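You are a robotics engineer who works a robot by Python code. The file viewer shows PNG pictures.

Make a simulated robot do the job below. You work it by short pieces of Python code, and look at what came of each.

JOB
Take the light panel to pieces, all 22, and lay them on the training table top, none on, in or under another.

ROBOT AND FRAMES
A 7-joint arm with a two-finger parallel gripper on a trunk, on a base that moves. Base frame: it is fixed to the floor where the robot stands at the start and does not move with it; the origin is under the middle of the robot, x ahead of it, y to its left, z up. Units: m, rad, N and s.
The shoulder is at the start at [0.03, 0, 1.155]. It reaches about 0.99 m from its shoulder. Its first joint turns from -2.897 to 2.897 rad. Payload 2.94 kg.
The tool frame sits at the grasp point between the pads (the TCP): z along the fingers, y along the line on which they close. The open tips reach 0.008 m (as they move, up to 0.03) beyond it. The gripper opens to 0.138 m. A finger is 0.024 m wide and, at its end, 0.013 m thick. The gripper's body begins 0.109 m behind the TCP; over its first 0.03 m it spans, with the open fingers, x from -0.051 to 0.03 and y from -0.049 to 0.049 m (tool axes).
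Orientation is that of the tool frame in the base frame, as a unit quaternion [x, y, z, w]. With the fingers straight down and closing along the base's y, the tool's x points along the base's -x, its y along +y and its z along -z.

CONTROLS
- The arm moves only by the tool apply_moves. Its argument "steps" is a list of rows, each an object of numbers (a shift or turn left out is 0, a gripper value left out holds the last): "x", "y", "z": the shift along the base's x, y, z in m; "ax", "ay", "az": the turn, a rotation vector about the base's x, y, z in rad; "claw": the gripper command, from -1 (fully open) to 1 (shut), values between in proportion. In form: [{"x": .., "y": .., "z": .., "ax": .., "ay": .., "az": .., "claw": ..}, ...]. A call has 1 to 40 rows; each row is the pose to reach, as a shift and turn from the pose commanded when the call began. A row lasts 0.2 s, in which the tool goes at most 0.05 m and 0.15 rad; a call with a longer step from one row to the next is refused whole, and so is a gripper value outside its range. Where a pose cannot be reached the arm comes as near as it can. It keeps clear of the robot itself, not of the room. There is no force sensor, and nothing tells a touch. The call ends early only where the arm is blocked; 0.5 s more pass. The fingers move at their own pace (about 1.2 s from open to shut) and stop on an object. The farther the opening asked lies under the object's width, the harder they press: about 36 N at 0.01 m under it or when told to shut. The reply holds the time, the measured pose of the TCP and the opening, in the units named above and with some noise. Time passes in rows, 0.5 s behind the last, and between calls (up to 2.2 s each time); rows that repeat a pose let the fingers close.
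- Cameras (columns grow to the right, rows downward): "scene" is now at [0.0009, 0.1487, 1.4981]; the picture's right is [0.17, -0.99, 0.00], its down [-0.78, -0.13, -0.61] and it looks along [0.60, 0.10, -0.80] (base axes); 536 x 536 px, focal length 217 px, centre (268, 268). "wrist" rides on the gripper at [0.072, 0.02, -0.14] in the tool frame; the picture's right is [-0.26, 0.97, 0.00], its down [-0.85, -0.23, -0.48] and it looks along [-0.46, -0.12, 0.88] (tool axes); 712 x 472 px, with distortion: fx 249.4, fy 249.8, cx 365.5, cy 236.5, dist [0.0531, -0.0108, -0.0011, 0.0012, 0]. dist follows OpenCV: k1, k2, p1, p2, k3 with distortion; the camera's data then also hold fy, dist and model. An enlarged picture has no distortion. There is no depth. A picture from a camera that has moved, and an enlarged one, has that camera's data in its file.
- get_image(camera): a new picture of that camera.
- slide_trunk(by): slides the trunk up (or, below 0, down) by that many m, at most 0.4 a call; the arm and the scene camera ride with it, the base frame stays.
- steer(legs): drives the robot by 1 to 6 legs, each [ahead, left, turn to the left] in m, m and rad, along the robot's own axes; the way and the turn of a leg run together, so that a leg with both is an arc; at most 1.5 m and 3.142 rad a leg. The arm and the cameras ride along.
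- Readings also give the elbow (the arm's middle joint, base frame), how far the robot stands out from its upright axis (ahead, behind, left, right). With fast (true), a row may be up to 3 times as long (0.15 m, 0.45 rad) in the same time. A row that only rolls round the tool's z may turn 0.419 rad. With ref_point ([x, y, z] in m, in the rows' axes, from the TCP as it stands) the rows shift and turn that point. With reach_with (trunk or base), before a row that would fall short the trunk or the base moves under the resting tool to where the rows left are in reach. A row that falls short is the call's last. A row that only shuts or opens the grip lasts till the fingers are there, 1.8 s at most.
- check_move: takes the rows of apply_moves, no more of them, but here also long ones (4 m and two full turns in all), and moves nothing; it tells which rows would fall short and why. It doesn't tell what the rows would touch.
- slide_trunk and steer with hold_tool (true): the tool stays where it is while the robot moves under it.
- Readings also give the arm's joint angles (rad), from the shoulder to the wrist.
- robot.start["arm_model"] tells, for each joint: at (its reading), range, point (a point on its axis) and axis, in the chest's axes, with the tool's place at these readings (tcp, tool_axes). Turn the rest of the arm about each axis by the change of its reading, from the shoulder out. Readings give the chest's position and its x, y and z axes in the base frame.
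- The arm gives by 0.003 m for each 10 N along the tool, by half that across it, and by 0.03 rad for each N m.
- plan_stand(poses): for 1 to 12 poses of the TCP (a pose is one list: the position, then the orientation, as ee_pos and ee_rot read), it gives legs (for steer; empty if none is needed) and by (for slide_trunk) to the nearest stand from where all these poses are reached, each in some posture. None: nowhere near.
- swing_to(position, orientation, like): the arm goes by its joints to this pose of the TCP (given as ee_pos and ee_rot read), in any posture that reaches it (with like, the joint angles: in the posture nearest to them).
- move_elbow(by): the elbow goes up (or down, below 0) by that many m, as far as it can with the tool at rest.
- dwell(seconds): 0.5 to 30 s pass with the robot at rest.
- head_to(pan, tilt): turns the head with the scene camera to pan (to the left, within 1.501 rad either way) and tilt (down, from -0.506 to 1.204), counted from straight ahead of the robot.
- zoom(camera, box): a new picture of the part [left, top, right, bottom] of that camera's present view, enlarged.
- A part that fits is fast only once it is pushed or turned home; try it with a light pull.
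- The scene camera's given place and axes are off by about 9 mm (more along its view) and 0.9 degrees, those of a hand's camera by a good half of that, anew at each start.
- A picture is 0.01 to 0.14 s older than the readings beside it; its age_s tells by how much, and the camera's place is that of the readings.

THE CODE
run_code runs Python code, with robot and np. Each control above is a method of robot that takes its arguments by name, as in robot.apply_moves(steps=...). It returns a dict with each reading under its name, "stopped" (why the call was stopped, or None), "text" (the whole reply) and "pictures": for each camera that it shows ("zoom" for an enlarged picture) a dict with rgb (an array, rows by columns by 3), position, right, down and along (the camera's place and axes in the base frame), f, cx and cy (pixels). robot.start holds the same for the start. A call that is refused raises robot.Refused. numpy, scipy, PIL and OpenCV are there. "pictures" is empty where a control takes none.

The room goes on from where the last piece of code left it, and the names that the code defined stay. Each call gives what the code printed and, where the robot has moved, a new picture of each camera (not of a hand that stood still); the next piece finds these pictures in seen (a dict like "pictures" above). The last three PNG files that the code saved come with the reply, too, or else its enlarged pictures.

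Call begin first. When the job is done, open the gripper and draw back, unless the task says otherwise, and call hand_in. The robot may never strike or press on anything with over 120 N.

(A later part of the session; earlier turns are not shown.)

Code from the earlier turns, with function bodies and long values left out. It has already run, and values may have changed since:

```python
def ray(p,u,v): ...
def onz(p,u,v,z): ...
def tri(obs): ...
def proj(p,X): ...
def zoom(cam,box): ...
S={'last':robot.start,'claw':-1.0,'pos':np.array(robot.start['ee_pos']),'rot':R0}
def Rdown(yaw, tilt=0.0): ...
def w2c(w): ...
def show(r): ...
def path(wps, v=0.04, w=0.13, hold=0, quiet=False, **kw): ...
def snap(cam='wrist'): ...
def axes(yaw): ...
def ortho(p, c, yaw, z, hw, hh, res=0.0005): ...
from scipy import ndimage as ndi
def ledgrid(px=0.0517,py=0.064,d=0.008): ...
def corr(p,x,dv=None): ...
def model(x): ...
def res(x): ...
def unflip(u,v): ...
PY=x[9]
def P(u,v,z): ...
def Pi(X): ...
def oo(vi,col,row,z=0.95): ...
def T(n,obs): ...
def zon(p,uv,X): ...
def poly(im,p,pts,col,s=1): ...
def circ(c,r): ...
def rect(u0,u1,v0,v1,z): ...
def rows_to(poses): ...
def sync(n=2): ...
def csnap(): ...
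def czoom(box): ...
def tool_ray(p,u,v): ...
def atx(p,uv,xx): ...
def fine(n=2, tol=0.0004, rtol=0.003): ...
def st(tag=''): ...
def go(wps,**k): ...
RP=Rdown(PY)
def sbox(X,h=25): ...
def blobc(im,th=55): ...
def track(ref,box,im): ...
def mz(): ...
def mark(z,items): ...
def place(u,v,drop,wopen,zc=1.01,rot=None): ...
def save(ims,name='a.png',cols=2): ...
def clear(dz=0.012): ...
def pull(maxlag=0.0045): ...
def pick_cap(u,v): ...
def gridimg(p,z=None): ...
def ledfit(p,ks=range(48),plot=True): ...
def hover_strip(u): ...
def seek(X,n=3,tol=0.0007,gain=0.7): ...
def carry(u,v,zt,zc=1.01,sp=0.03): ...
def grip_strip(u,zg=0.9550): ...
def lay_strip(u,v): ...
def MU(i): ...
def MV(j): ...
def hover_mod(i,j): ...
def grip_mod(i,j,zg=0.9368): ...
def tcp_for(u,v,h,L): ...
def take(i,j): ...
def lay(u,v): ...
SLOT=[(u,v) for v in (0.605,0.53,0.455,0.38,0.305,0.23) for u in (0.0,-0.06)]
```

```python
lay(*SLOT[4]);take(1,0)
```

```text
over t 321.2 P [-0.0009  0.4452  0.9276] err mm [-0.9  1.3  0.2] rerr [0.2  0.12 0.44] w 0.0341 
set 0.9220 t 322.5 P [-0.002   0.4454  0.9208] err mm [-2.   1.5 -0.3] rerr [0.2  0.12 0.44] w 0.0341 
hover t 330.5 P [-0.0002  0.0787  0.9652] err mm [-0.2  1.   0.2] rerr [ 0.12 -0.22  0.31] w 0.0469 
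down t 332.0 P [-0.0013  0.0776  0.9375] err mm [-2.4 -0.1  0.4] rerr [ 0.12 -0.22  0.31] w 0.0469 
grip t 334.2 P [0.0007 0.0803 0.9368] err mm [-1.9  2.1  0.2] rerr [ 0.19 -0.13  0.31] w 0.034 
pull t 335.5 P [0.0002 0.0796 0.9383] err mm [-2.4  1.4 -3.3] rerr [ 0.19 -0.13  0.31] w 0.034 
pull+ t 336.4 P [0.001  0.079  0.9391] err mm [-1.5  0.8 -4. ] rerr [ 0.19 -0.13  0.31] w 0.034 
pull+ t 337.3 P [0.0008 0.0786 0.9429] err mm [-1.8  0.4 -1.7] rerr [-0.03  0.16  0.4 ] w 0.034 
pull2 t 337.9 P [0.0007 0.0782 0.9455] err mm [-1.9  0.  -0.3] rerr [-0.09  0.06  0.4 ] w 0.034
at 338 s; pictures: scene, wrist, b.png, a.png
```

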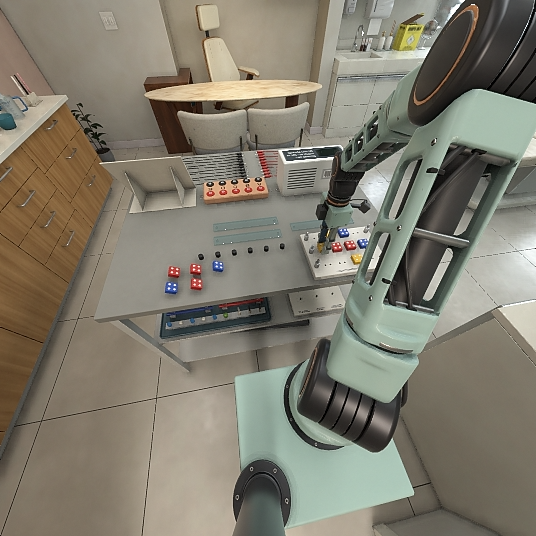

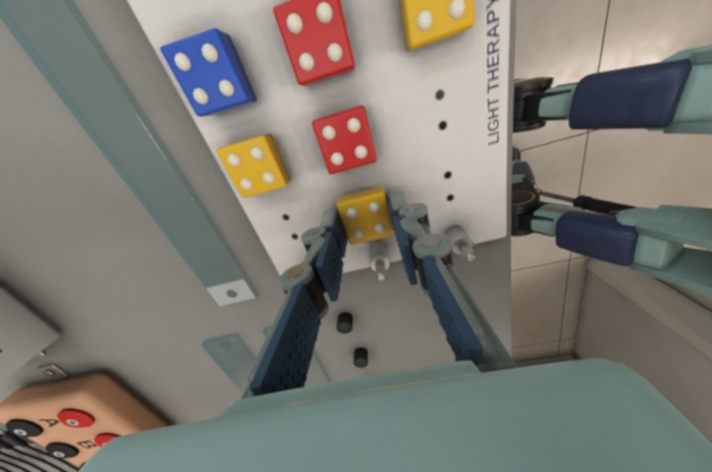

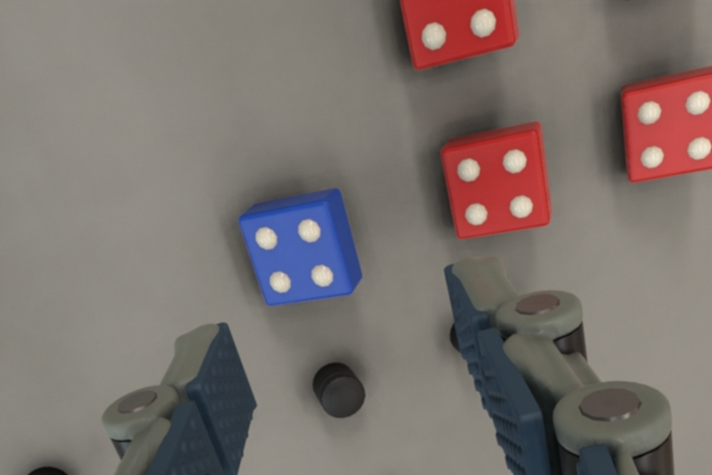

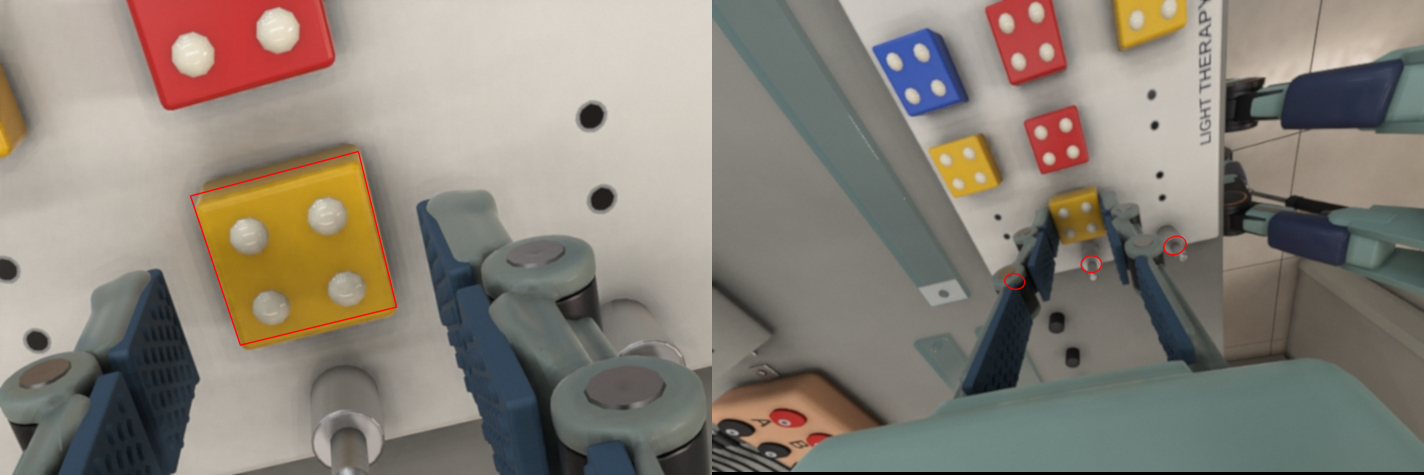

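```python
lay(*SLOT[5]);take(1,3)
```

```text
over t 344.4 P [-0.0604  0.4445  0.9292] err mm [-0.4  0.9  0.9] rerr [0.08 0.11 0.33] w 0.034 
set 0.9229 t 345.7 P [-0.0598  0.4457  0.9218] err mm [0.2 2.  0.2] rerr [0.08 0.13 0.22] w 0.034 
hover t 353.5 P [-0.0027 -0.0768  0.9652] err mm [-2.7  0.9  0.2] rerr [-0.06 -0.09  0.4 ] w 0.0469 
down t 355.0 P [ 0.0014 -0.0776  0.9377] err mm [-1.1  0.   0.6] rerr [ 0.03 -0.16  0.4 ] w 0.0469 
grip t 356.8 P [ 0.0012 -0.0776  0.9376] err mm [-1.3  0.   0.5] rerr [ 0.03 -0.16  0.4 ] w 0.0339 
pull t 358.1 P [ 0.0007 -0.0777  0.9384] err mm [-1.8 -0.1 -3.7] rerr [-0.  -0.   0.4] w 0.0339 
pull+ t 359.0 P [ 0.     -0.0781  0.9432] err mm [-2.5 -0.5 -0.4] rerr [-0.  -0.   0.4] w 0.0339 
pull2 t 360.0 P [ 0.0015 -0.0766  0.9462] err mm [-1.   1.1 -0.4] rerr [ 0.03 -0.16  0.4 ] w 0.0339
at 360 s; pictures: scene, wrist, b.png, a.png
```

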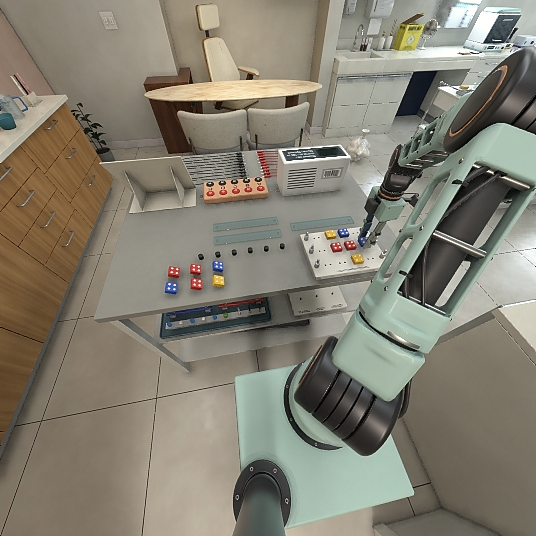

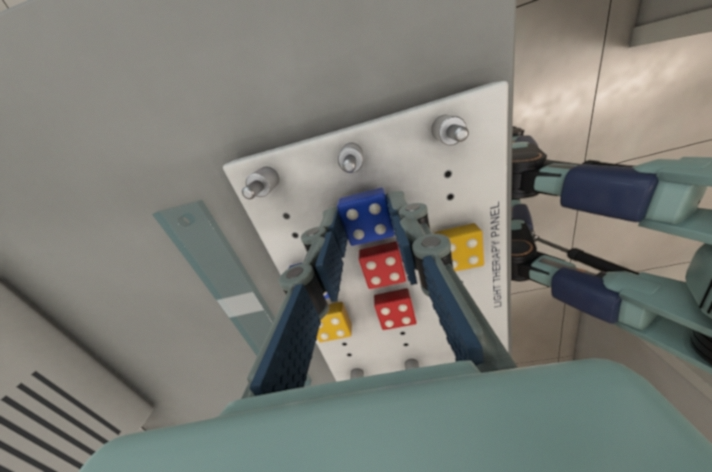

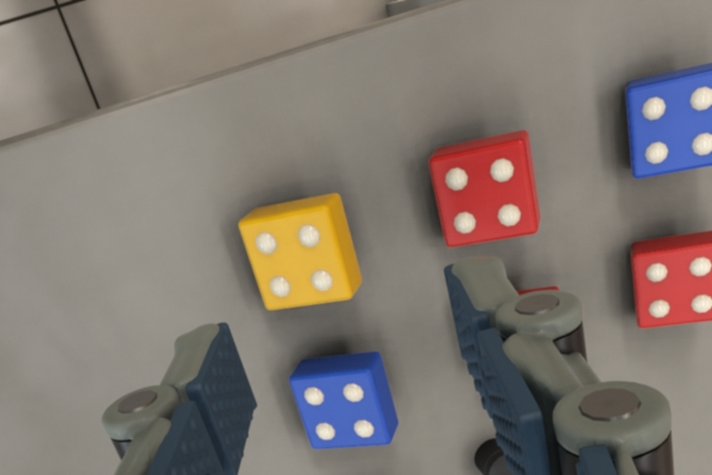

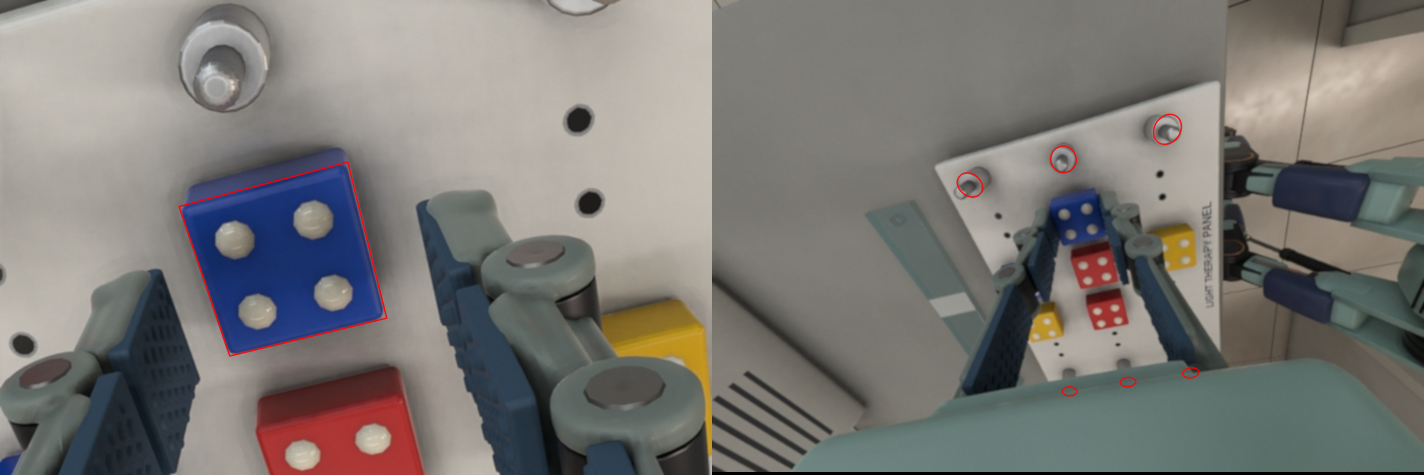

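```python
lay(*SLOT[6]);take(2,1)
```

```text
over t 366.5 P [-0.0004  0.3711  0.928 ] err mm [-0.4  2.6 -1.1] rerr [-0.03  0.08  0.45] w 0.0339 
set 0.9237 t 367.6 P [-0.0008  0.3705  0.9243] err mm [-0.8  2.   0.8] rerr [-0.03  0.08  0.45] w 0.0339 
hover t 375.6 P [0.063  0.029  0.9637] err mm [-0.9  3.1 -1.3] rerr [-0.06 -0.09  0.24] w 0.047 
down t 376.9 P [0.0645 0.0253 0.9367] err mm [-0.8  0.7 -0.4] rerr [-0.13 -0.19  0.24] w 0.047 
grip t 379.2 P [0.0644 0.0267 0.937 ] err mm [-1.1  1.3 -0.2] rerr [-0.13 -0.19  0.24] w 0.0341 
pull t 380.5 P [0.0651 0.0269 0.9401] err mm [-0.4  1.4 -2.1] rerr [-0.06 -0.09  0.24] w 0.0341 
pull2 t 381.2 P [0.0653 0.0264 0.9465] err mm [-0.3  0.9  0.5] rerr [-0.13 -0.19  0.24] w 0.0341
at 381 s; pictures: scene, wrist, b.png, a.png
```

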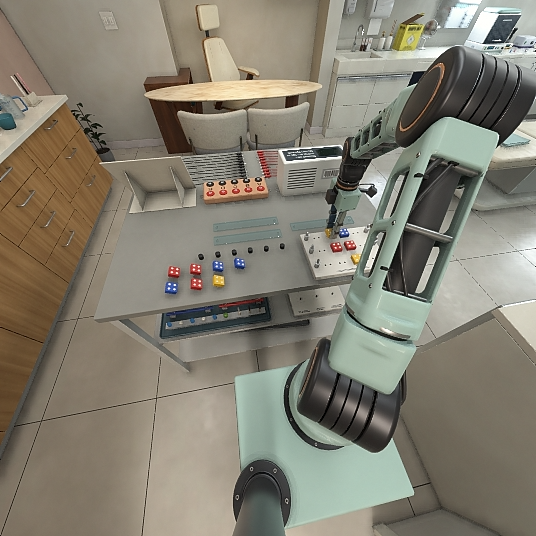

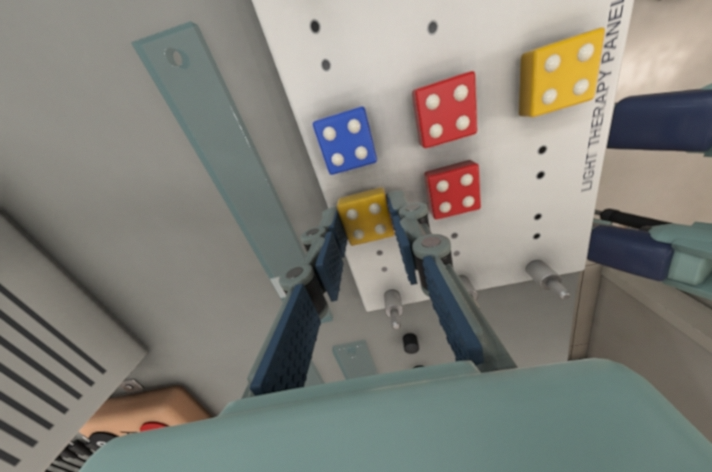

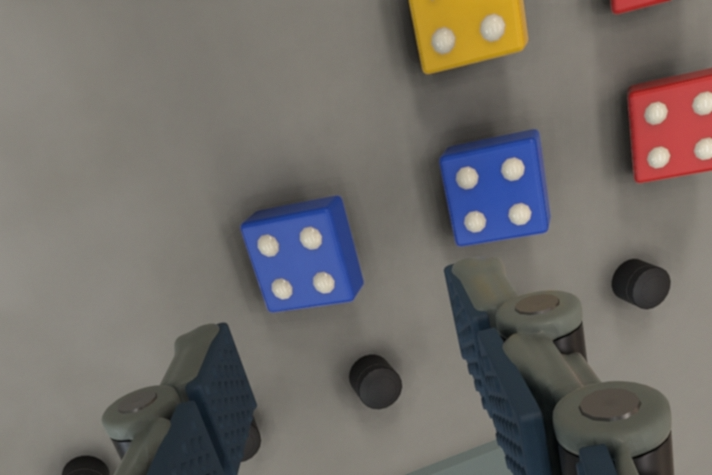

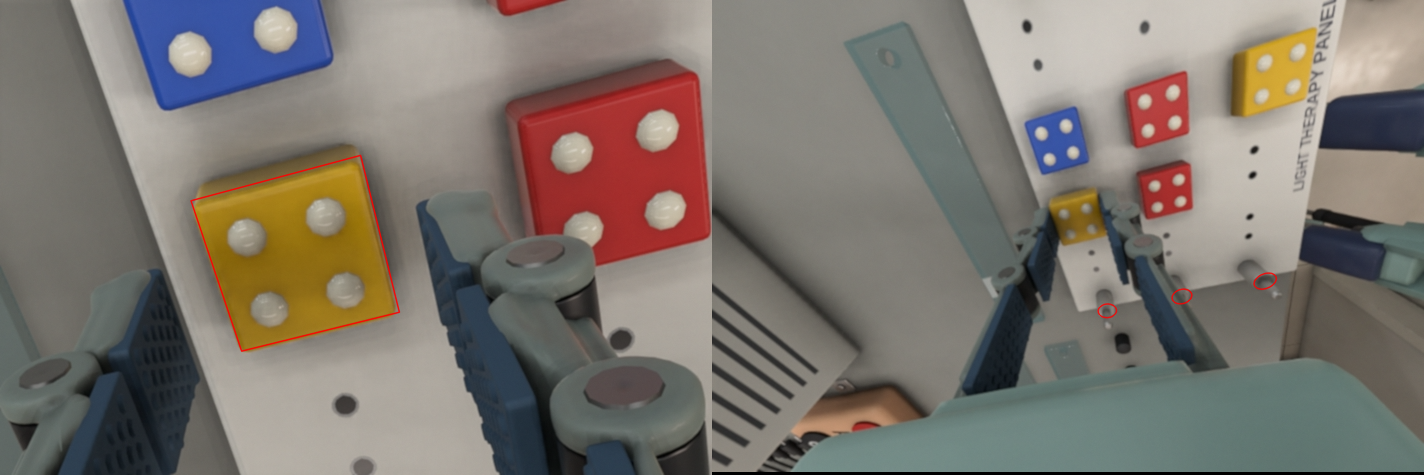

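```python
lay(*SLOT[7]);take(2,2)
```

```text
over t 387.7 P [-0.0615  0.3706  0.9278] err mm [-1.5  2.  -0.7] rerr [ 0.12 -0.11  0.3 ] w 0.0341 
set 0.9231 t 388.8 P [-0.0615  0.3692  0.9235] err mm [-1.5  0.6  0.8] rerr [ 0.12 -0.11  0.3 ] w 0.0341 
hover t 397.0 P [ 0.0615 -0.026   0.9638] err mm [-2.4 -0.1 -1.2] rerr [-0.16 -0.03  0.56] w 0.0472 
down t 398.5 P [ 0.0641 -0.0239  0.9365] err mm [-2.1  1.3 -0.6] rerr [-0.16 -0.03  0.4 ] w 0.0472 
grip t 401.1 P [ 0.0655 -0.0254  0.9372] err mm [-0.8  1.7  0. ] rerr [-0.22 -0.12  0.56] w 0.034 
pull t 402.4 P [ 0.0653 -0.0262  0.9383] err mm [-1.   0.9 -3.9] rerr [-0.25  0.03  0.56] w 0.034 
pull+ t 403.5 P [ 0.0648 -0.0265  0.9435] err mm [-1.6  0.6 -0.2] rerr [-0.25  0.03  0.56] w 0.034 
pull2 t 404.3 P [ 0.066  -0.0265  0.9473] err mm [-0.4  0.7  1.1] rerr [-0.29 -0.22  0.56] w 0.034
at 404 s; pictures: scene, wrist, b.png, a.png
```

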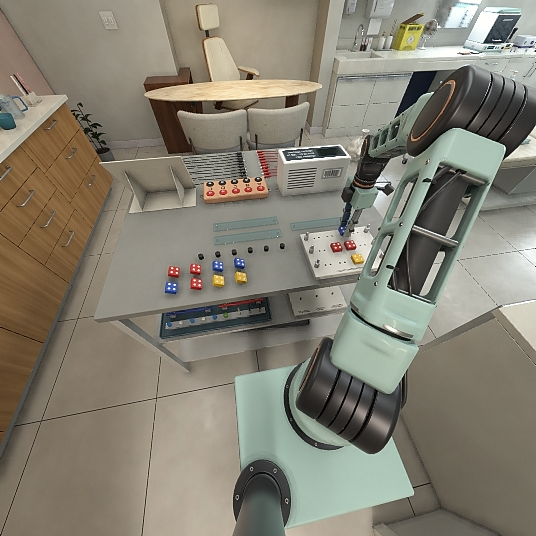

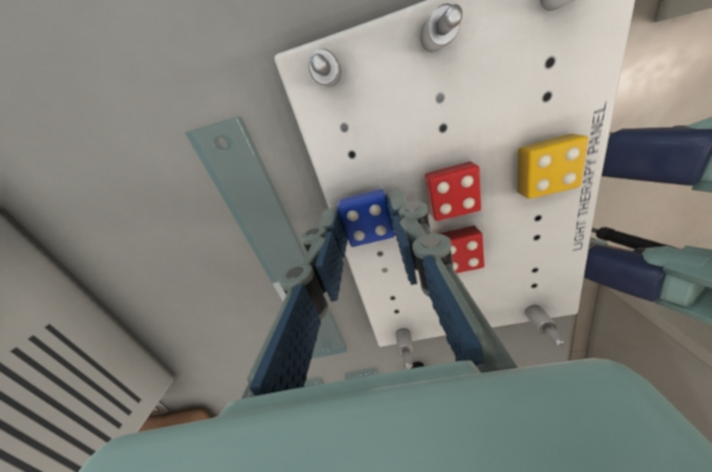

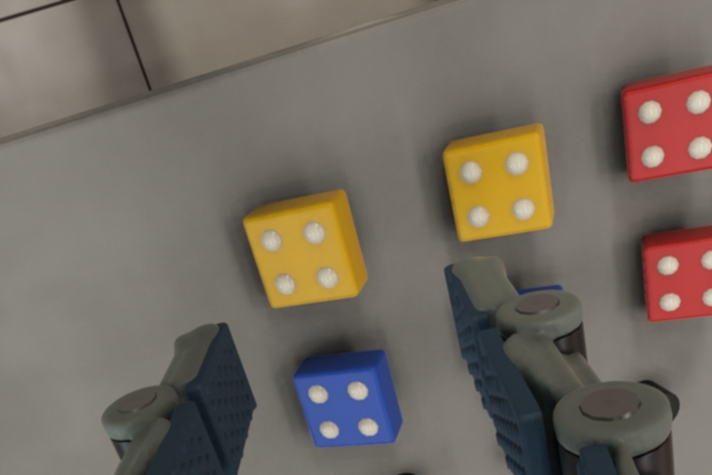

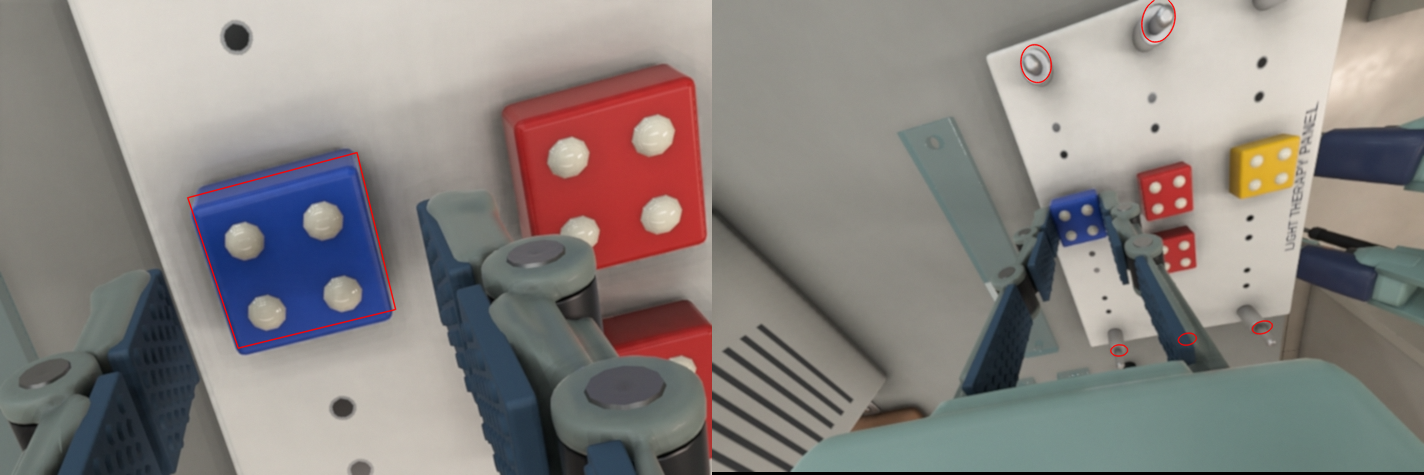

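```python
lay(*SLOT[8]);take(0,2)
```

```text
over t 410.7 P [-0.0013  0.295   0.9278] err mm [-1.3  1.4 -0.9] rerr [-0.14  0.06  0.45] w 0.034 
set 0.9233 t 411.8 P [-0.0014  0.294   0.923 ] err mm [-1.4  0.5 -0. ] rerr [-0.12 -0.06  0.44] w 0.034 
hover t 419.6 P [-0.0671 -0.022   0.9628] err mm [-3.2  3.9 -2.2] rerr [0.16 0.03 0.24] w 0.047 
down t 421.1 P [-0.0622 -0.0256  0.9377] err mm [-1.2  2.   0.6] rerr [0.16 0.03 0.24] w 0.047 
grip t 422.7 P [-0.0621 -0.0262  0.937 ] err mm [-1.1  1.5 -0.1] rerr [0.03 0.25 0.24] w 0.0338 
pull t 424.0 P [-0.0619 -0.0283  0.9386] err mm [-0.8 -0.7 -3.5] rerr [0.01 0.41 0.24] w 0.0338 
pull+ t 425.0 P [-0.0628 -0.0271  0.9423] err mm [-1.8  0.6 -1.3] rerr [-0.03  0.16  0.24] w 0.0338 
pull2 t 425.8 P [-0.063  -0.0267  0.9458] err mm [-1.9  0.9 -0.2] rerr [0.03 0.25 0.24] w 0.0338
at 426 s; pictures: scene, wrist, b.png, a.png
```

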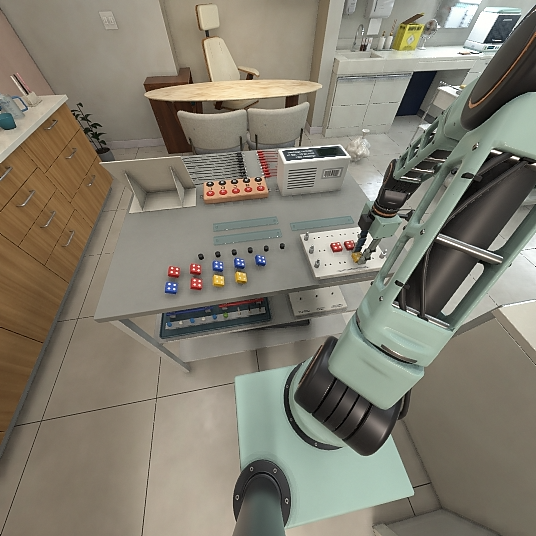

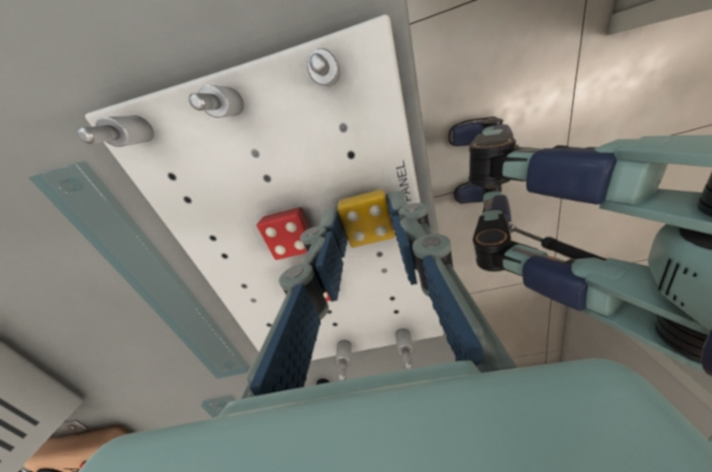

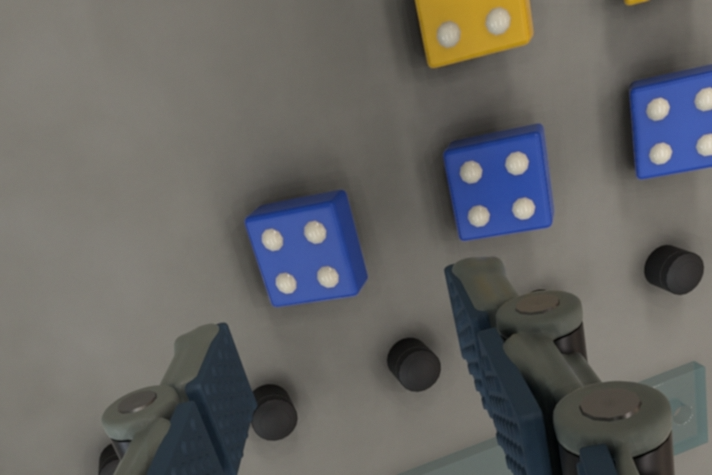

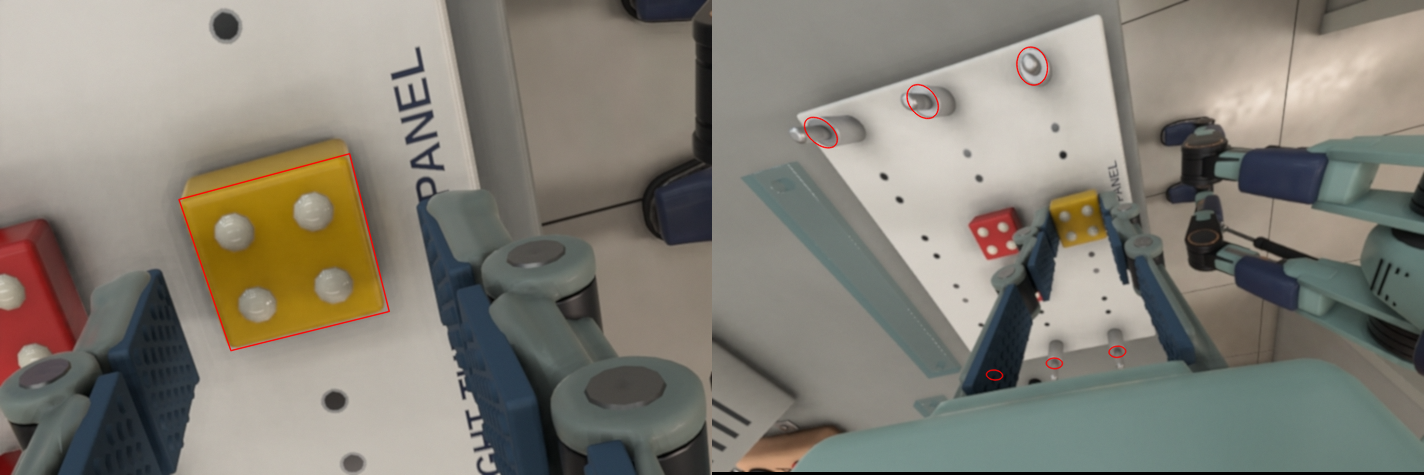

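```python
lay(*SLOT[9]);take(1,2)
```

```text
over t 432.3 P [-0.0611  0.2955  0.9284] err mm [-1.1  1.9 -0.1] rerr [0.08 0.11 0.33] w 0.0338 
set 0.9231 t 433.6 P [-0.0615  0.2943  0.9224] err mm [-1.5  0.7  0. ] rerr [0.08 0.11 0.33] w 0.0338 
hover t 441.6 P [-0.0015 -0.0241  0.9633] err mm [-1.5  1.8 -1.7] rerr [ 0.19 -0.13  0.4 ] w 0.0474 
down t 443.1 P [ 0.0005 -0.0253  0.9357] err mm [-1.3  1.1 -1.4] rerr [ 0.19 -0.13  0.4 ] w 0.0474 
grip t 445.9 P [ 0.0002 -0.0254  0.9361] err mm [-1.7  0.5 -0.6] rerr [0.16 0.03 0.4 ] w 0.0342 
pull t 447.2 P [ 0.0008 -0.024   0.9382] err mm [-1.2  1.9 -3.5] rerr [ 0.12 -0.22  0.56] w 0.0342 
pull+ t 448.0 P [ 0.0008 -0.0243  0.9396] err mm [-1.2  1.6 -3.6] rerr [-0.09  0.06  0.4 ] w 0.0342 
pull2 t 448.9 P [ 0.0015 -0.0248  0.9458] err mm [-0.4  1.   0.7] rerr [-0.06 -0.09  0.4 ] w 0.0342
at 449 s; pictures: scene, wrist, b.png, a.png
```

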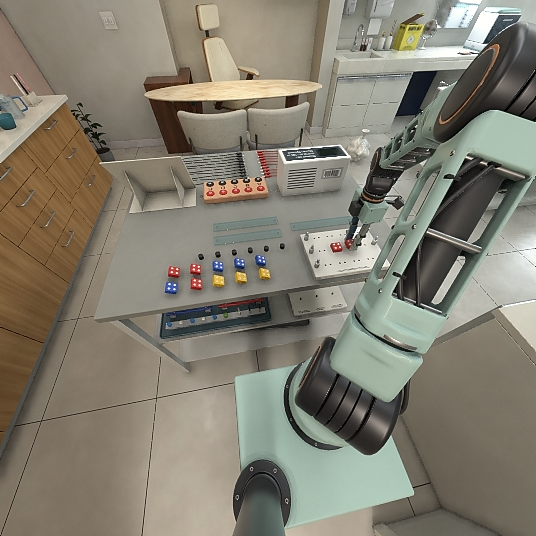

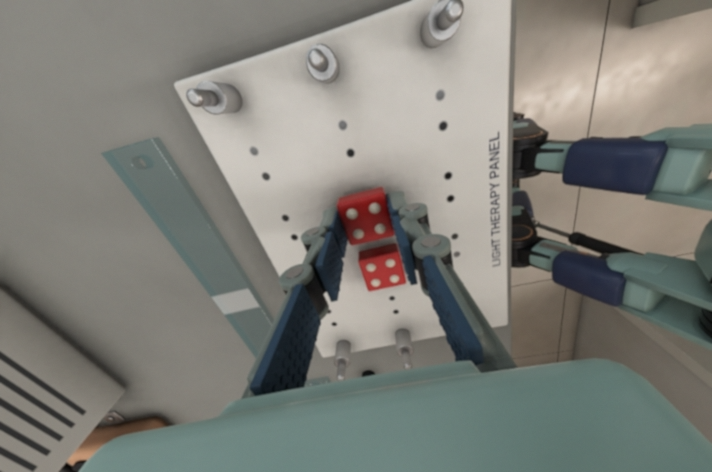

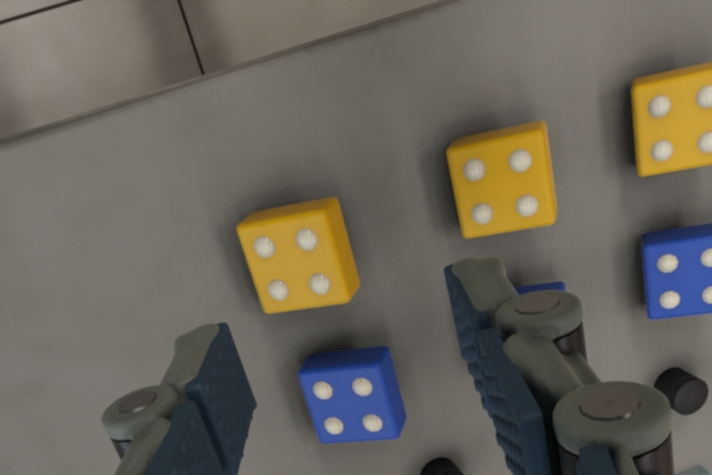

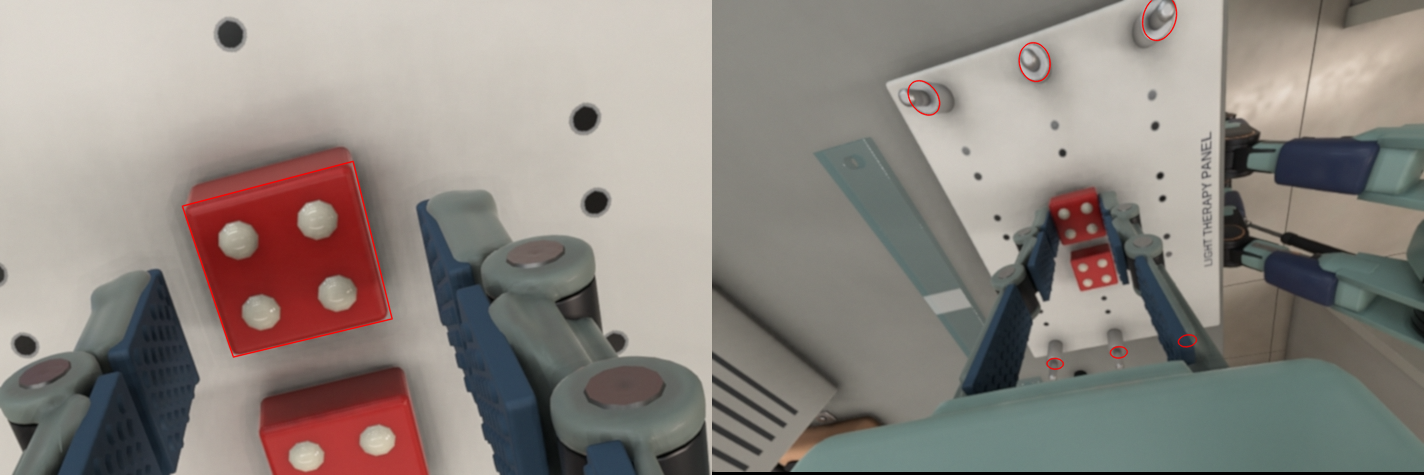

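```python
lay(*SLOT[10]);take(1,1)
```

```text
over t 455.4 P [-0.0006  0.2188  0.9267] err mm [-0.6 -0.1 -0.9] rerr [-0.12 -0.03  0.21] w 0.0342 
set 0.9222 t 456.5 P [-0.0001  0.2182  0.9213] err mm [-0.1 -0.6 -0.7] rerr [-0.23 -0.05  0.22] w 0.0342 
hover t 464.4 P [-0.0012  0.0268  0.9646] err mm [-1.2  0.9 -0.4] rerr [-0.19  0.13  0.31] w 0.047 
down t 465.7 P [0.0005 0.027  0.9371] err mm [-1.1  1.   0. ] rerr [-0.35  0.1   0.24] w 0.047 
grip t 467.5 P [0.0002 0.0273 0.9382] err mm [-1.4  1.3  1.1] rerr [-0.32 -0.06  0.31] w 0.034 
pull t 468.8 P [-0.      0.0274  0.9416] err mm [-1.6  1.4 -0.5] rerr [-0.12  0.22  0.31] w 0.034 
pull2 t 469.8 P [-0.0004  0.0271  0.9467] err mm [-2.   1.1 -0.5] rerr [-0.25  0.03  0.24] w 0.034
at 470 s; pictures: scene, wrist, b.png, a.png
```

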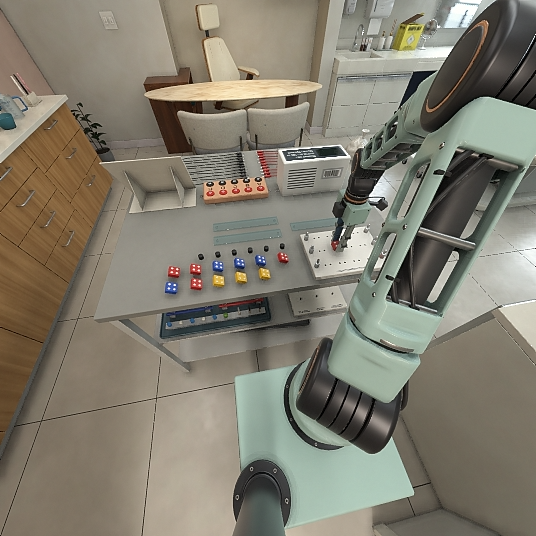

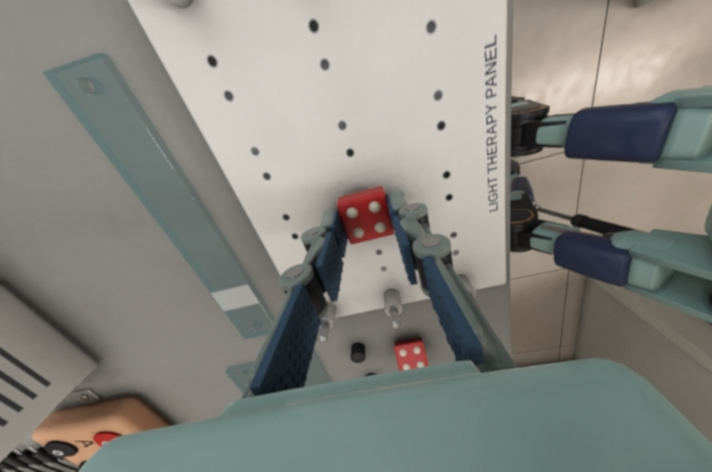

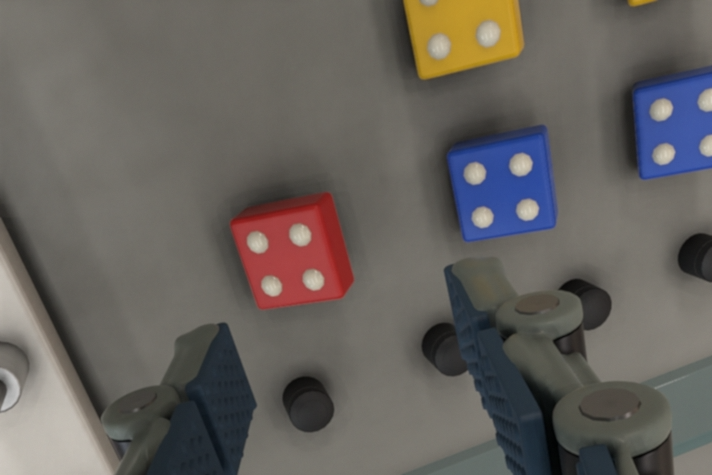

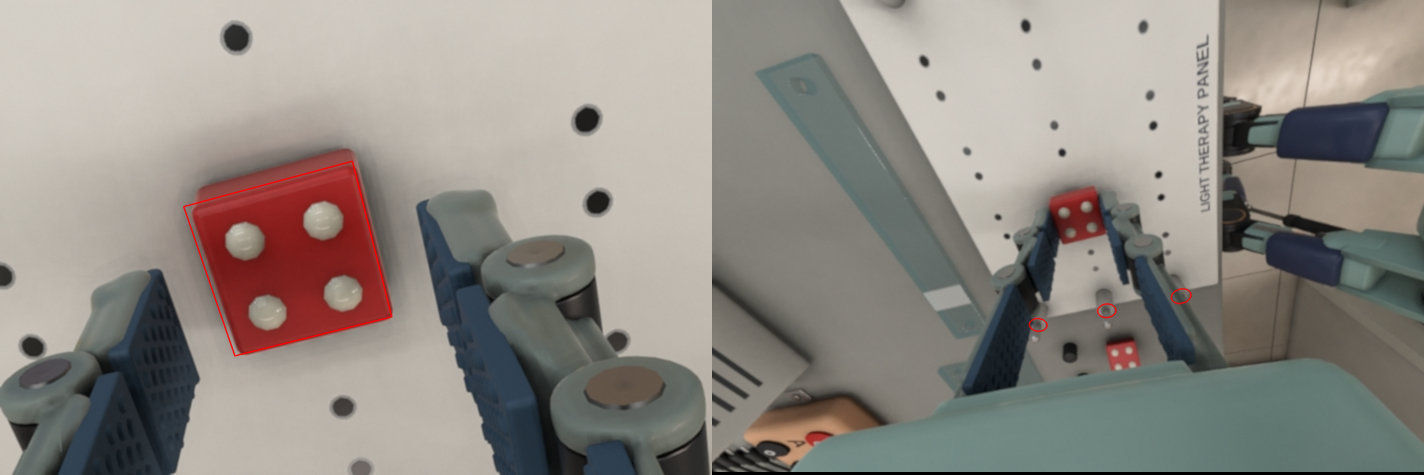

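```python
S['gz']=0.9378
lay(*SLOT[11])
go([(P(0.0,0.38,1.12),RP,None)],hold=1);go([(None,None,-1.0)],hold=2)
pA=csnap()
go([(P(0.0,0.03,1.12),RP,None)],hold=2);pB=csnap()
go([(P(-0.05,-0.16,1.17),RP,None)],hold=2);st()
save([ortho(pA,P(0.06,0.40,0),PY,0.89,0.30,0.22,0.0008),ortho(pB,P(0.06,0.04,0),PY,0.89,0.30,0.22,0.0008)],'a.png')
save([zoom('scene',[150,190,400,310])['rgb'],zoom('scene',[155,215,305,305])['rgb']],'c.png')
```

```text
over t 476.4 P [-0.0612  0.2178  0.9272] err mm [-1.2 -0.6 -2.1] rerr [0.09 0.1  0.44] w 0.034 
set 0.9239 t 477.5 P [-0.0608  0.2186  0.9245] err mm [-0.8  0.2  0.2] rerr [0.09 0.1  0.44] w 0.034 
 t 489.5 P [-0.0514 -0.1607  1.1708] err mm [-1.4 -0.7  0.8] rerr [0.07 0.25 0.3 ] w 0.1372
at 489 s; pictures: scene, wrist, b.png, a.png, c.png
```

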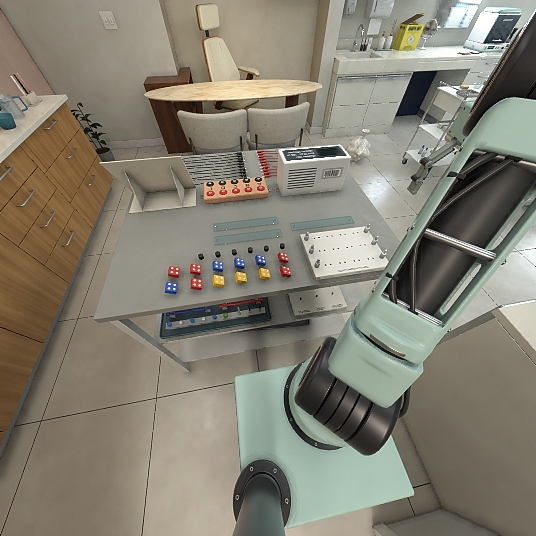

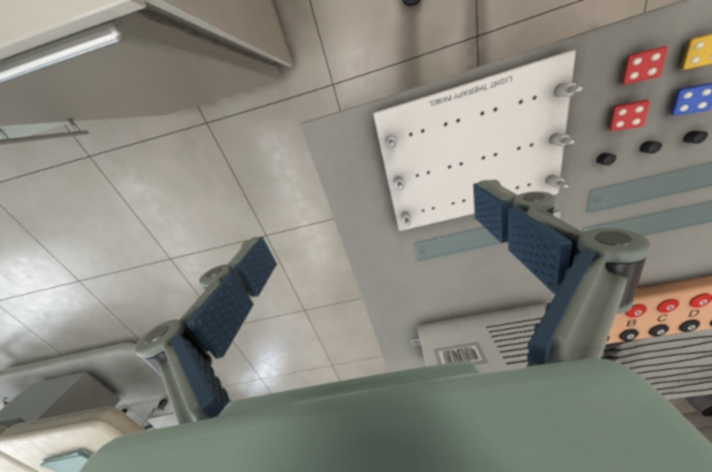

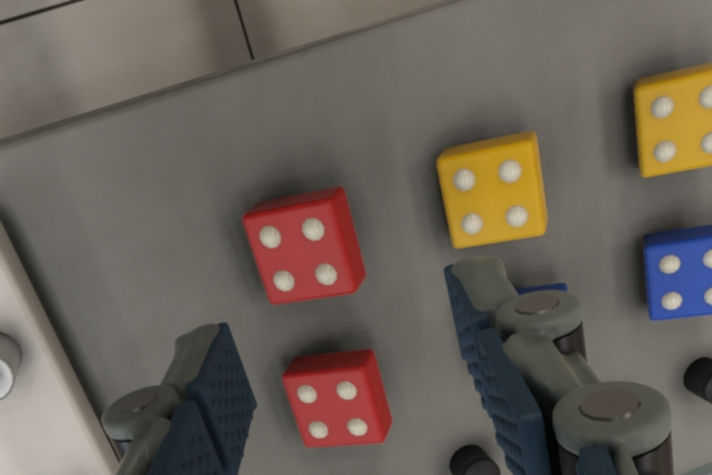

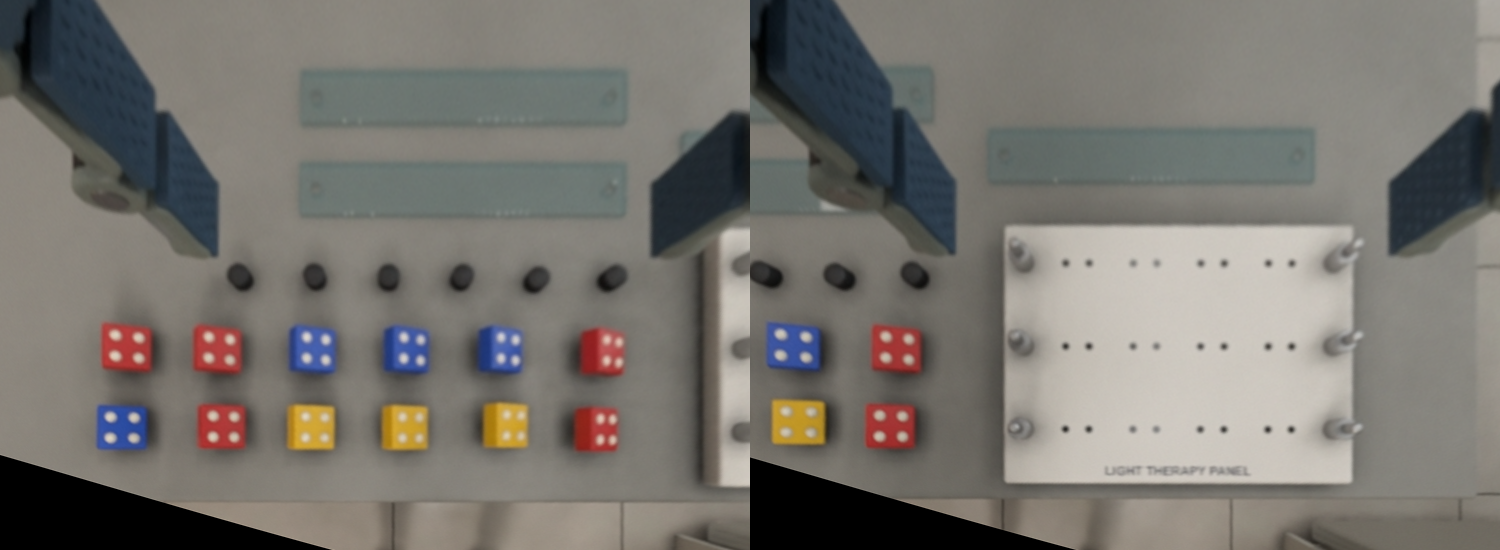

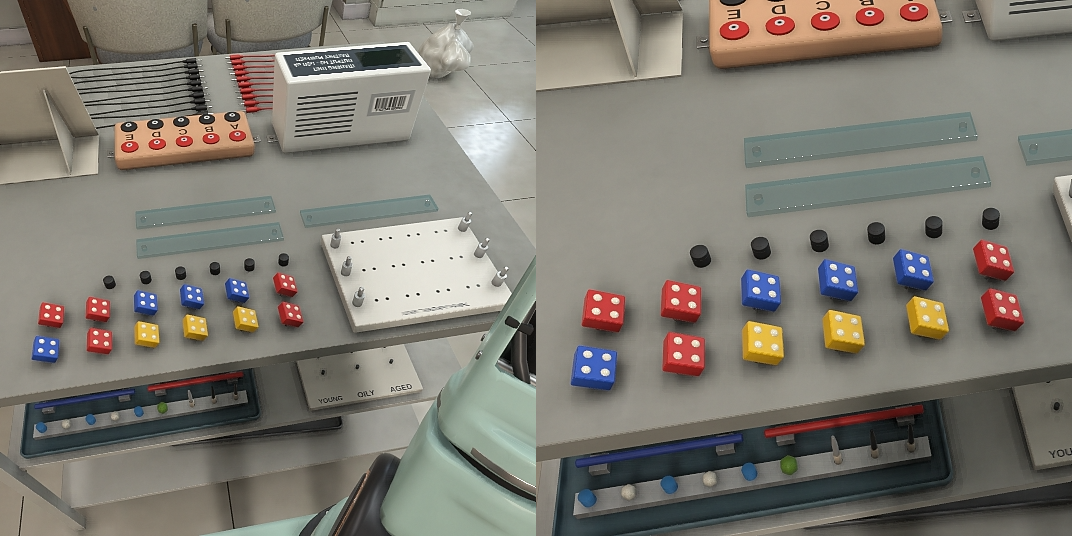

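```python
a=zoom('scene',[155,200,395,305])['rgb'];r=robot.dwell(seconds=5);b=zoom('scene',[155,200,395,305])['rgb']
d=np.abs(ndi.gaussian_filter(a.astype('f').mean(2),1.5)-ndi.gaussian_filter(b.astype('f').mean(2),1.5));print(d.max(),(d>20).sum(),r['gripper_width'],r['ee_pos'])
save([a,b],'a.png')
```

```text
16.353676 0 0.1372 [0.6309, -0.2536, 1.1707]
at 494 s; pictures: scene, wrist, a.png
```

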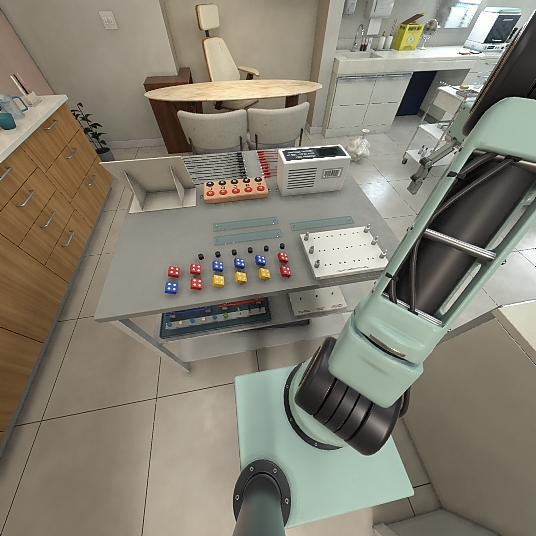

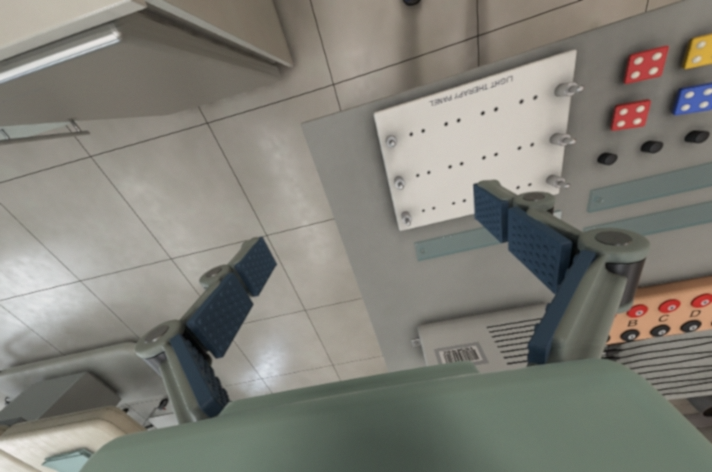

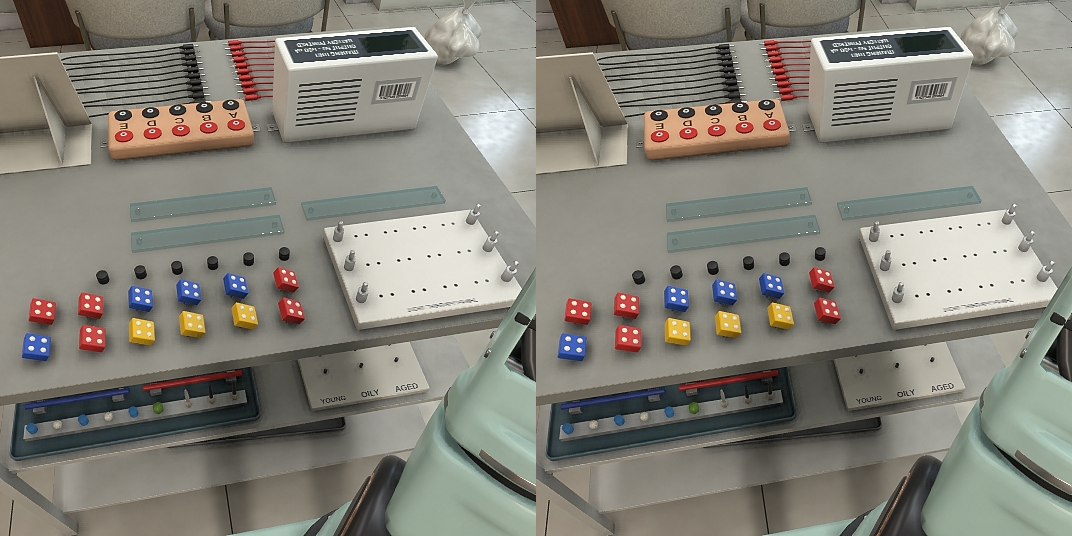

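Request:
hand_in()

```text
Handed in.
```

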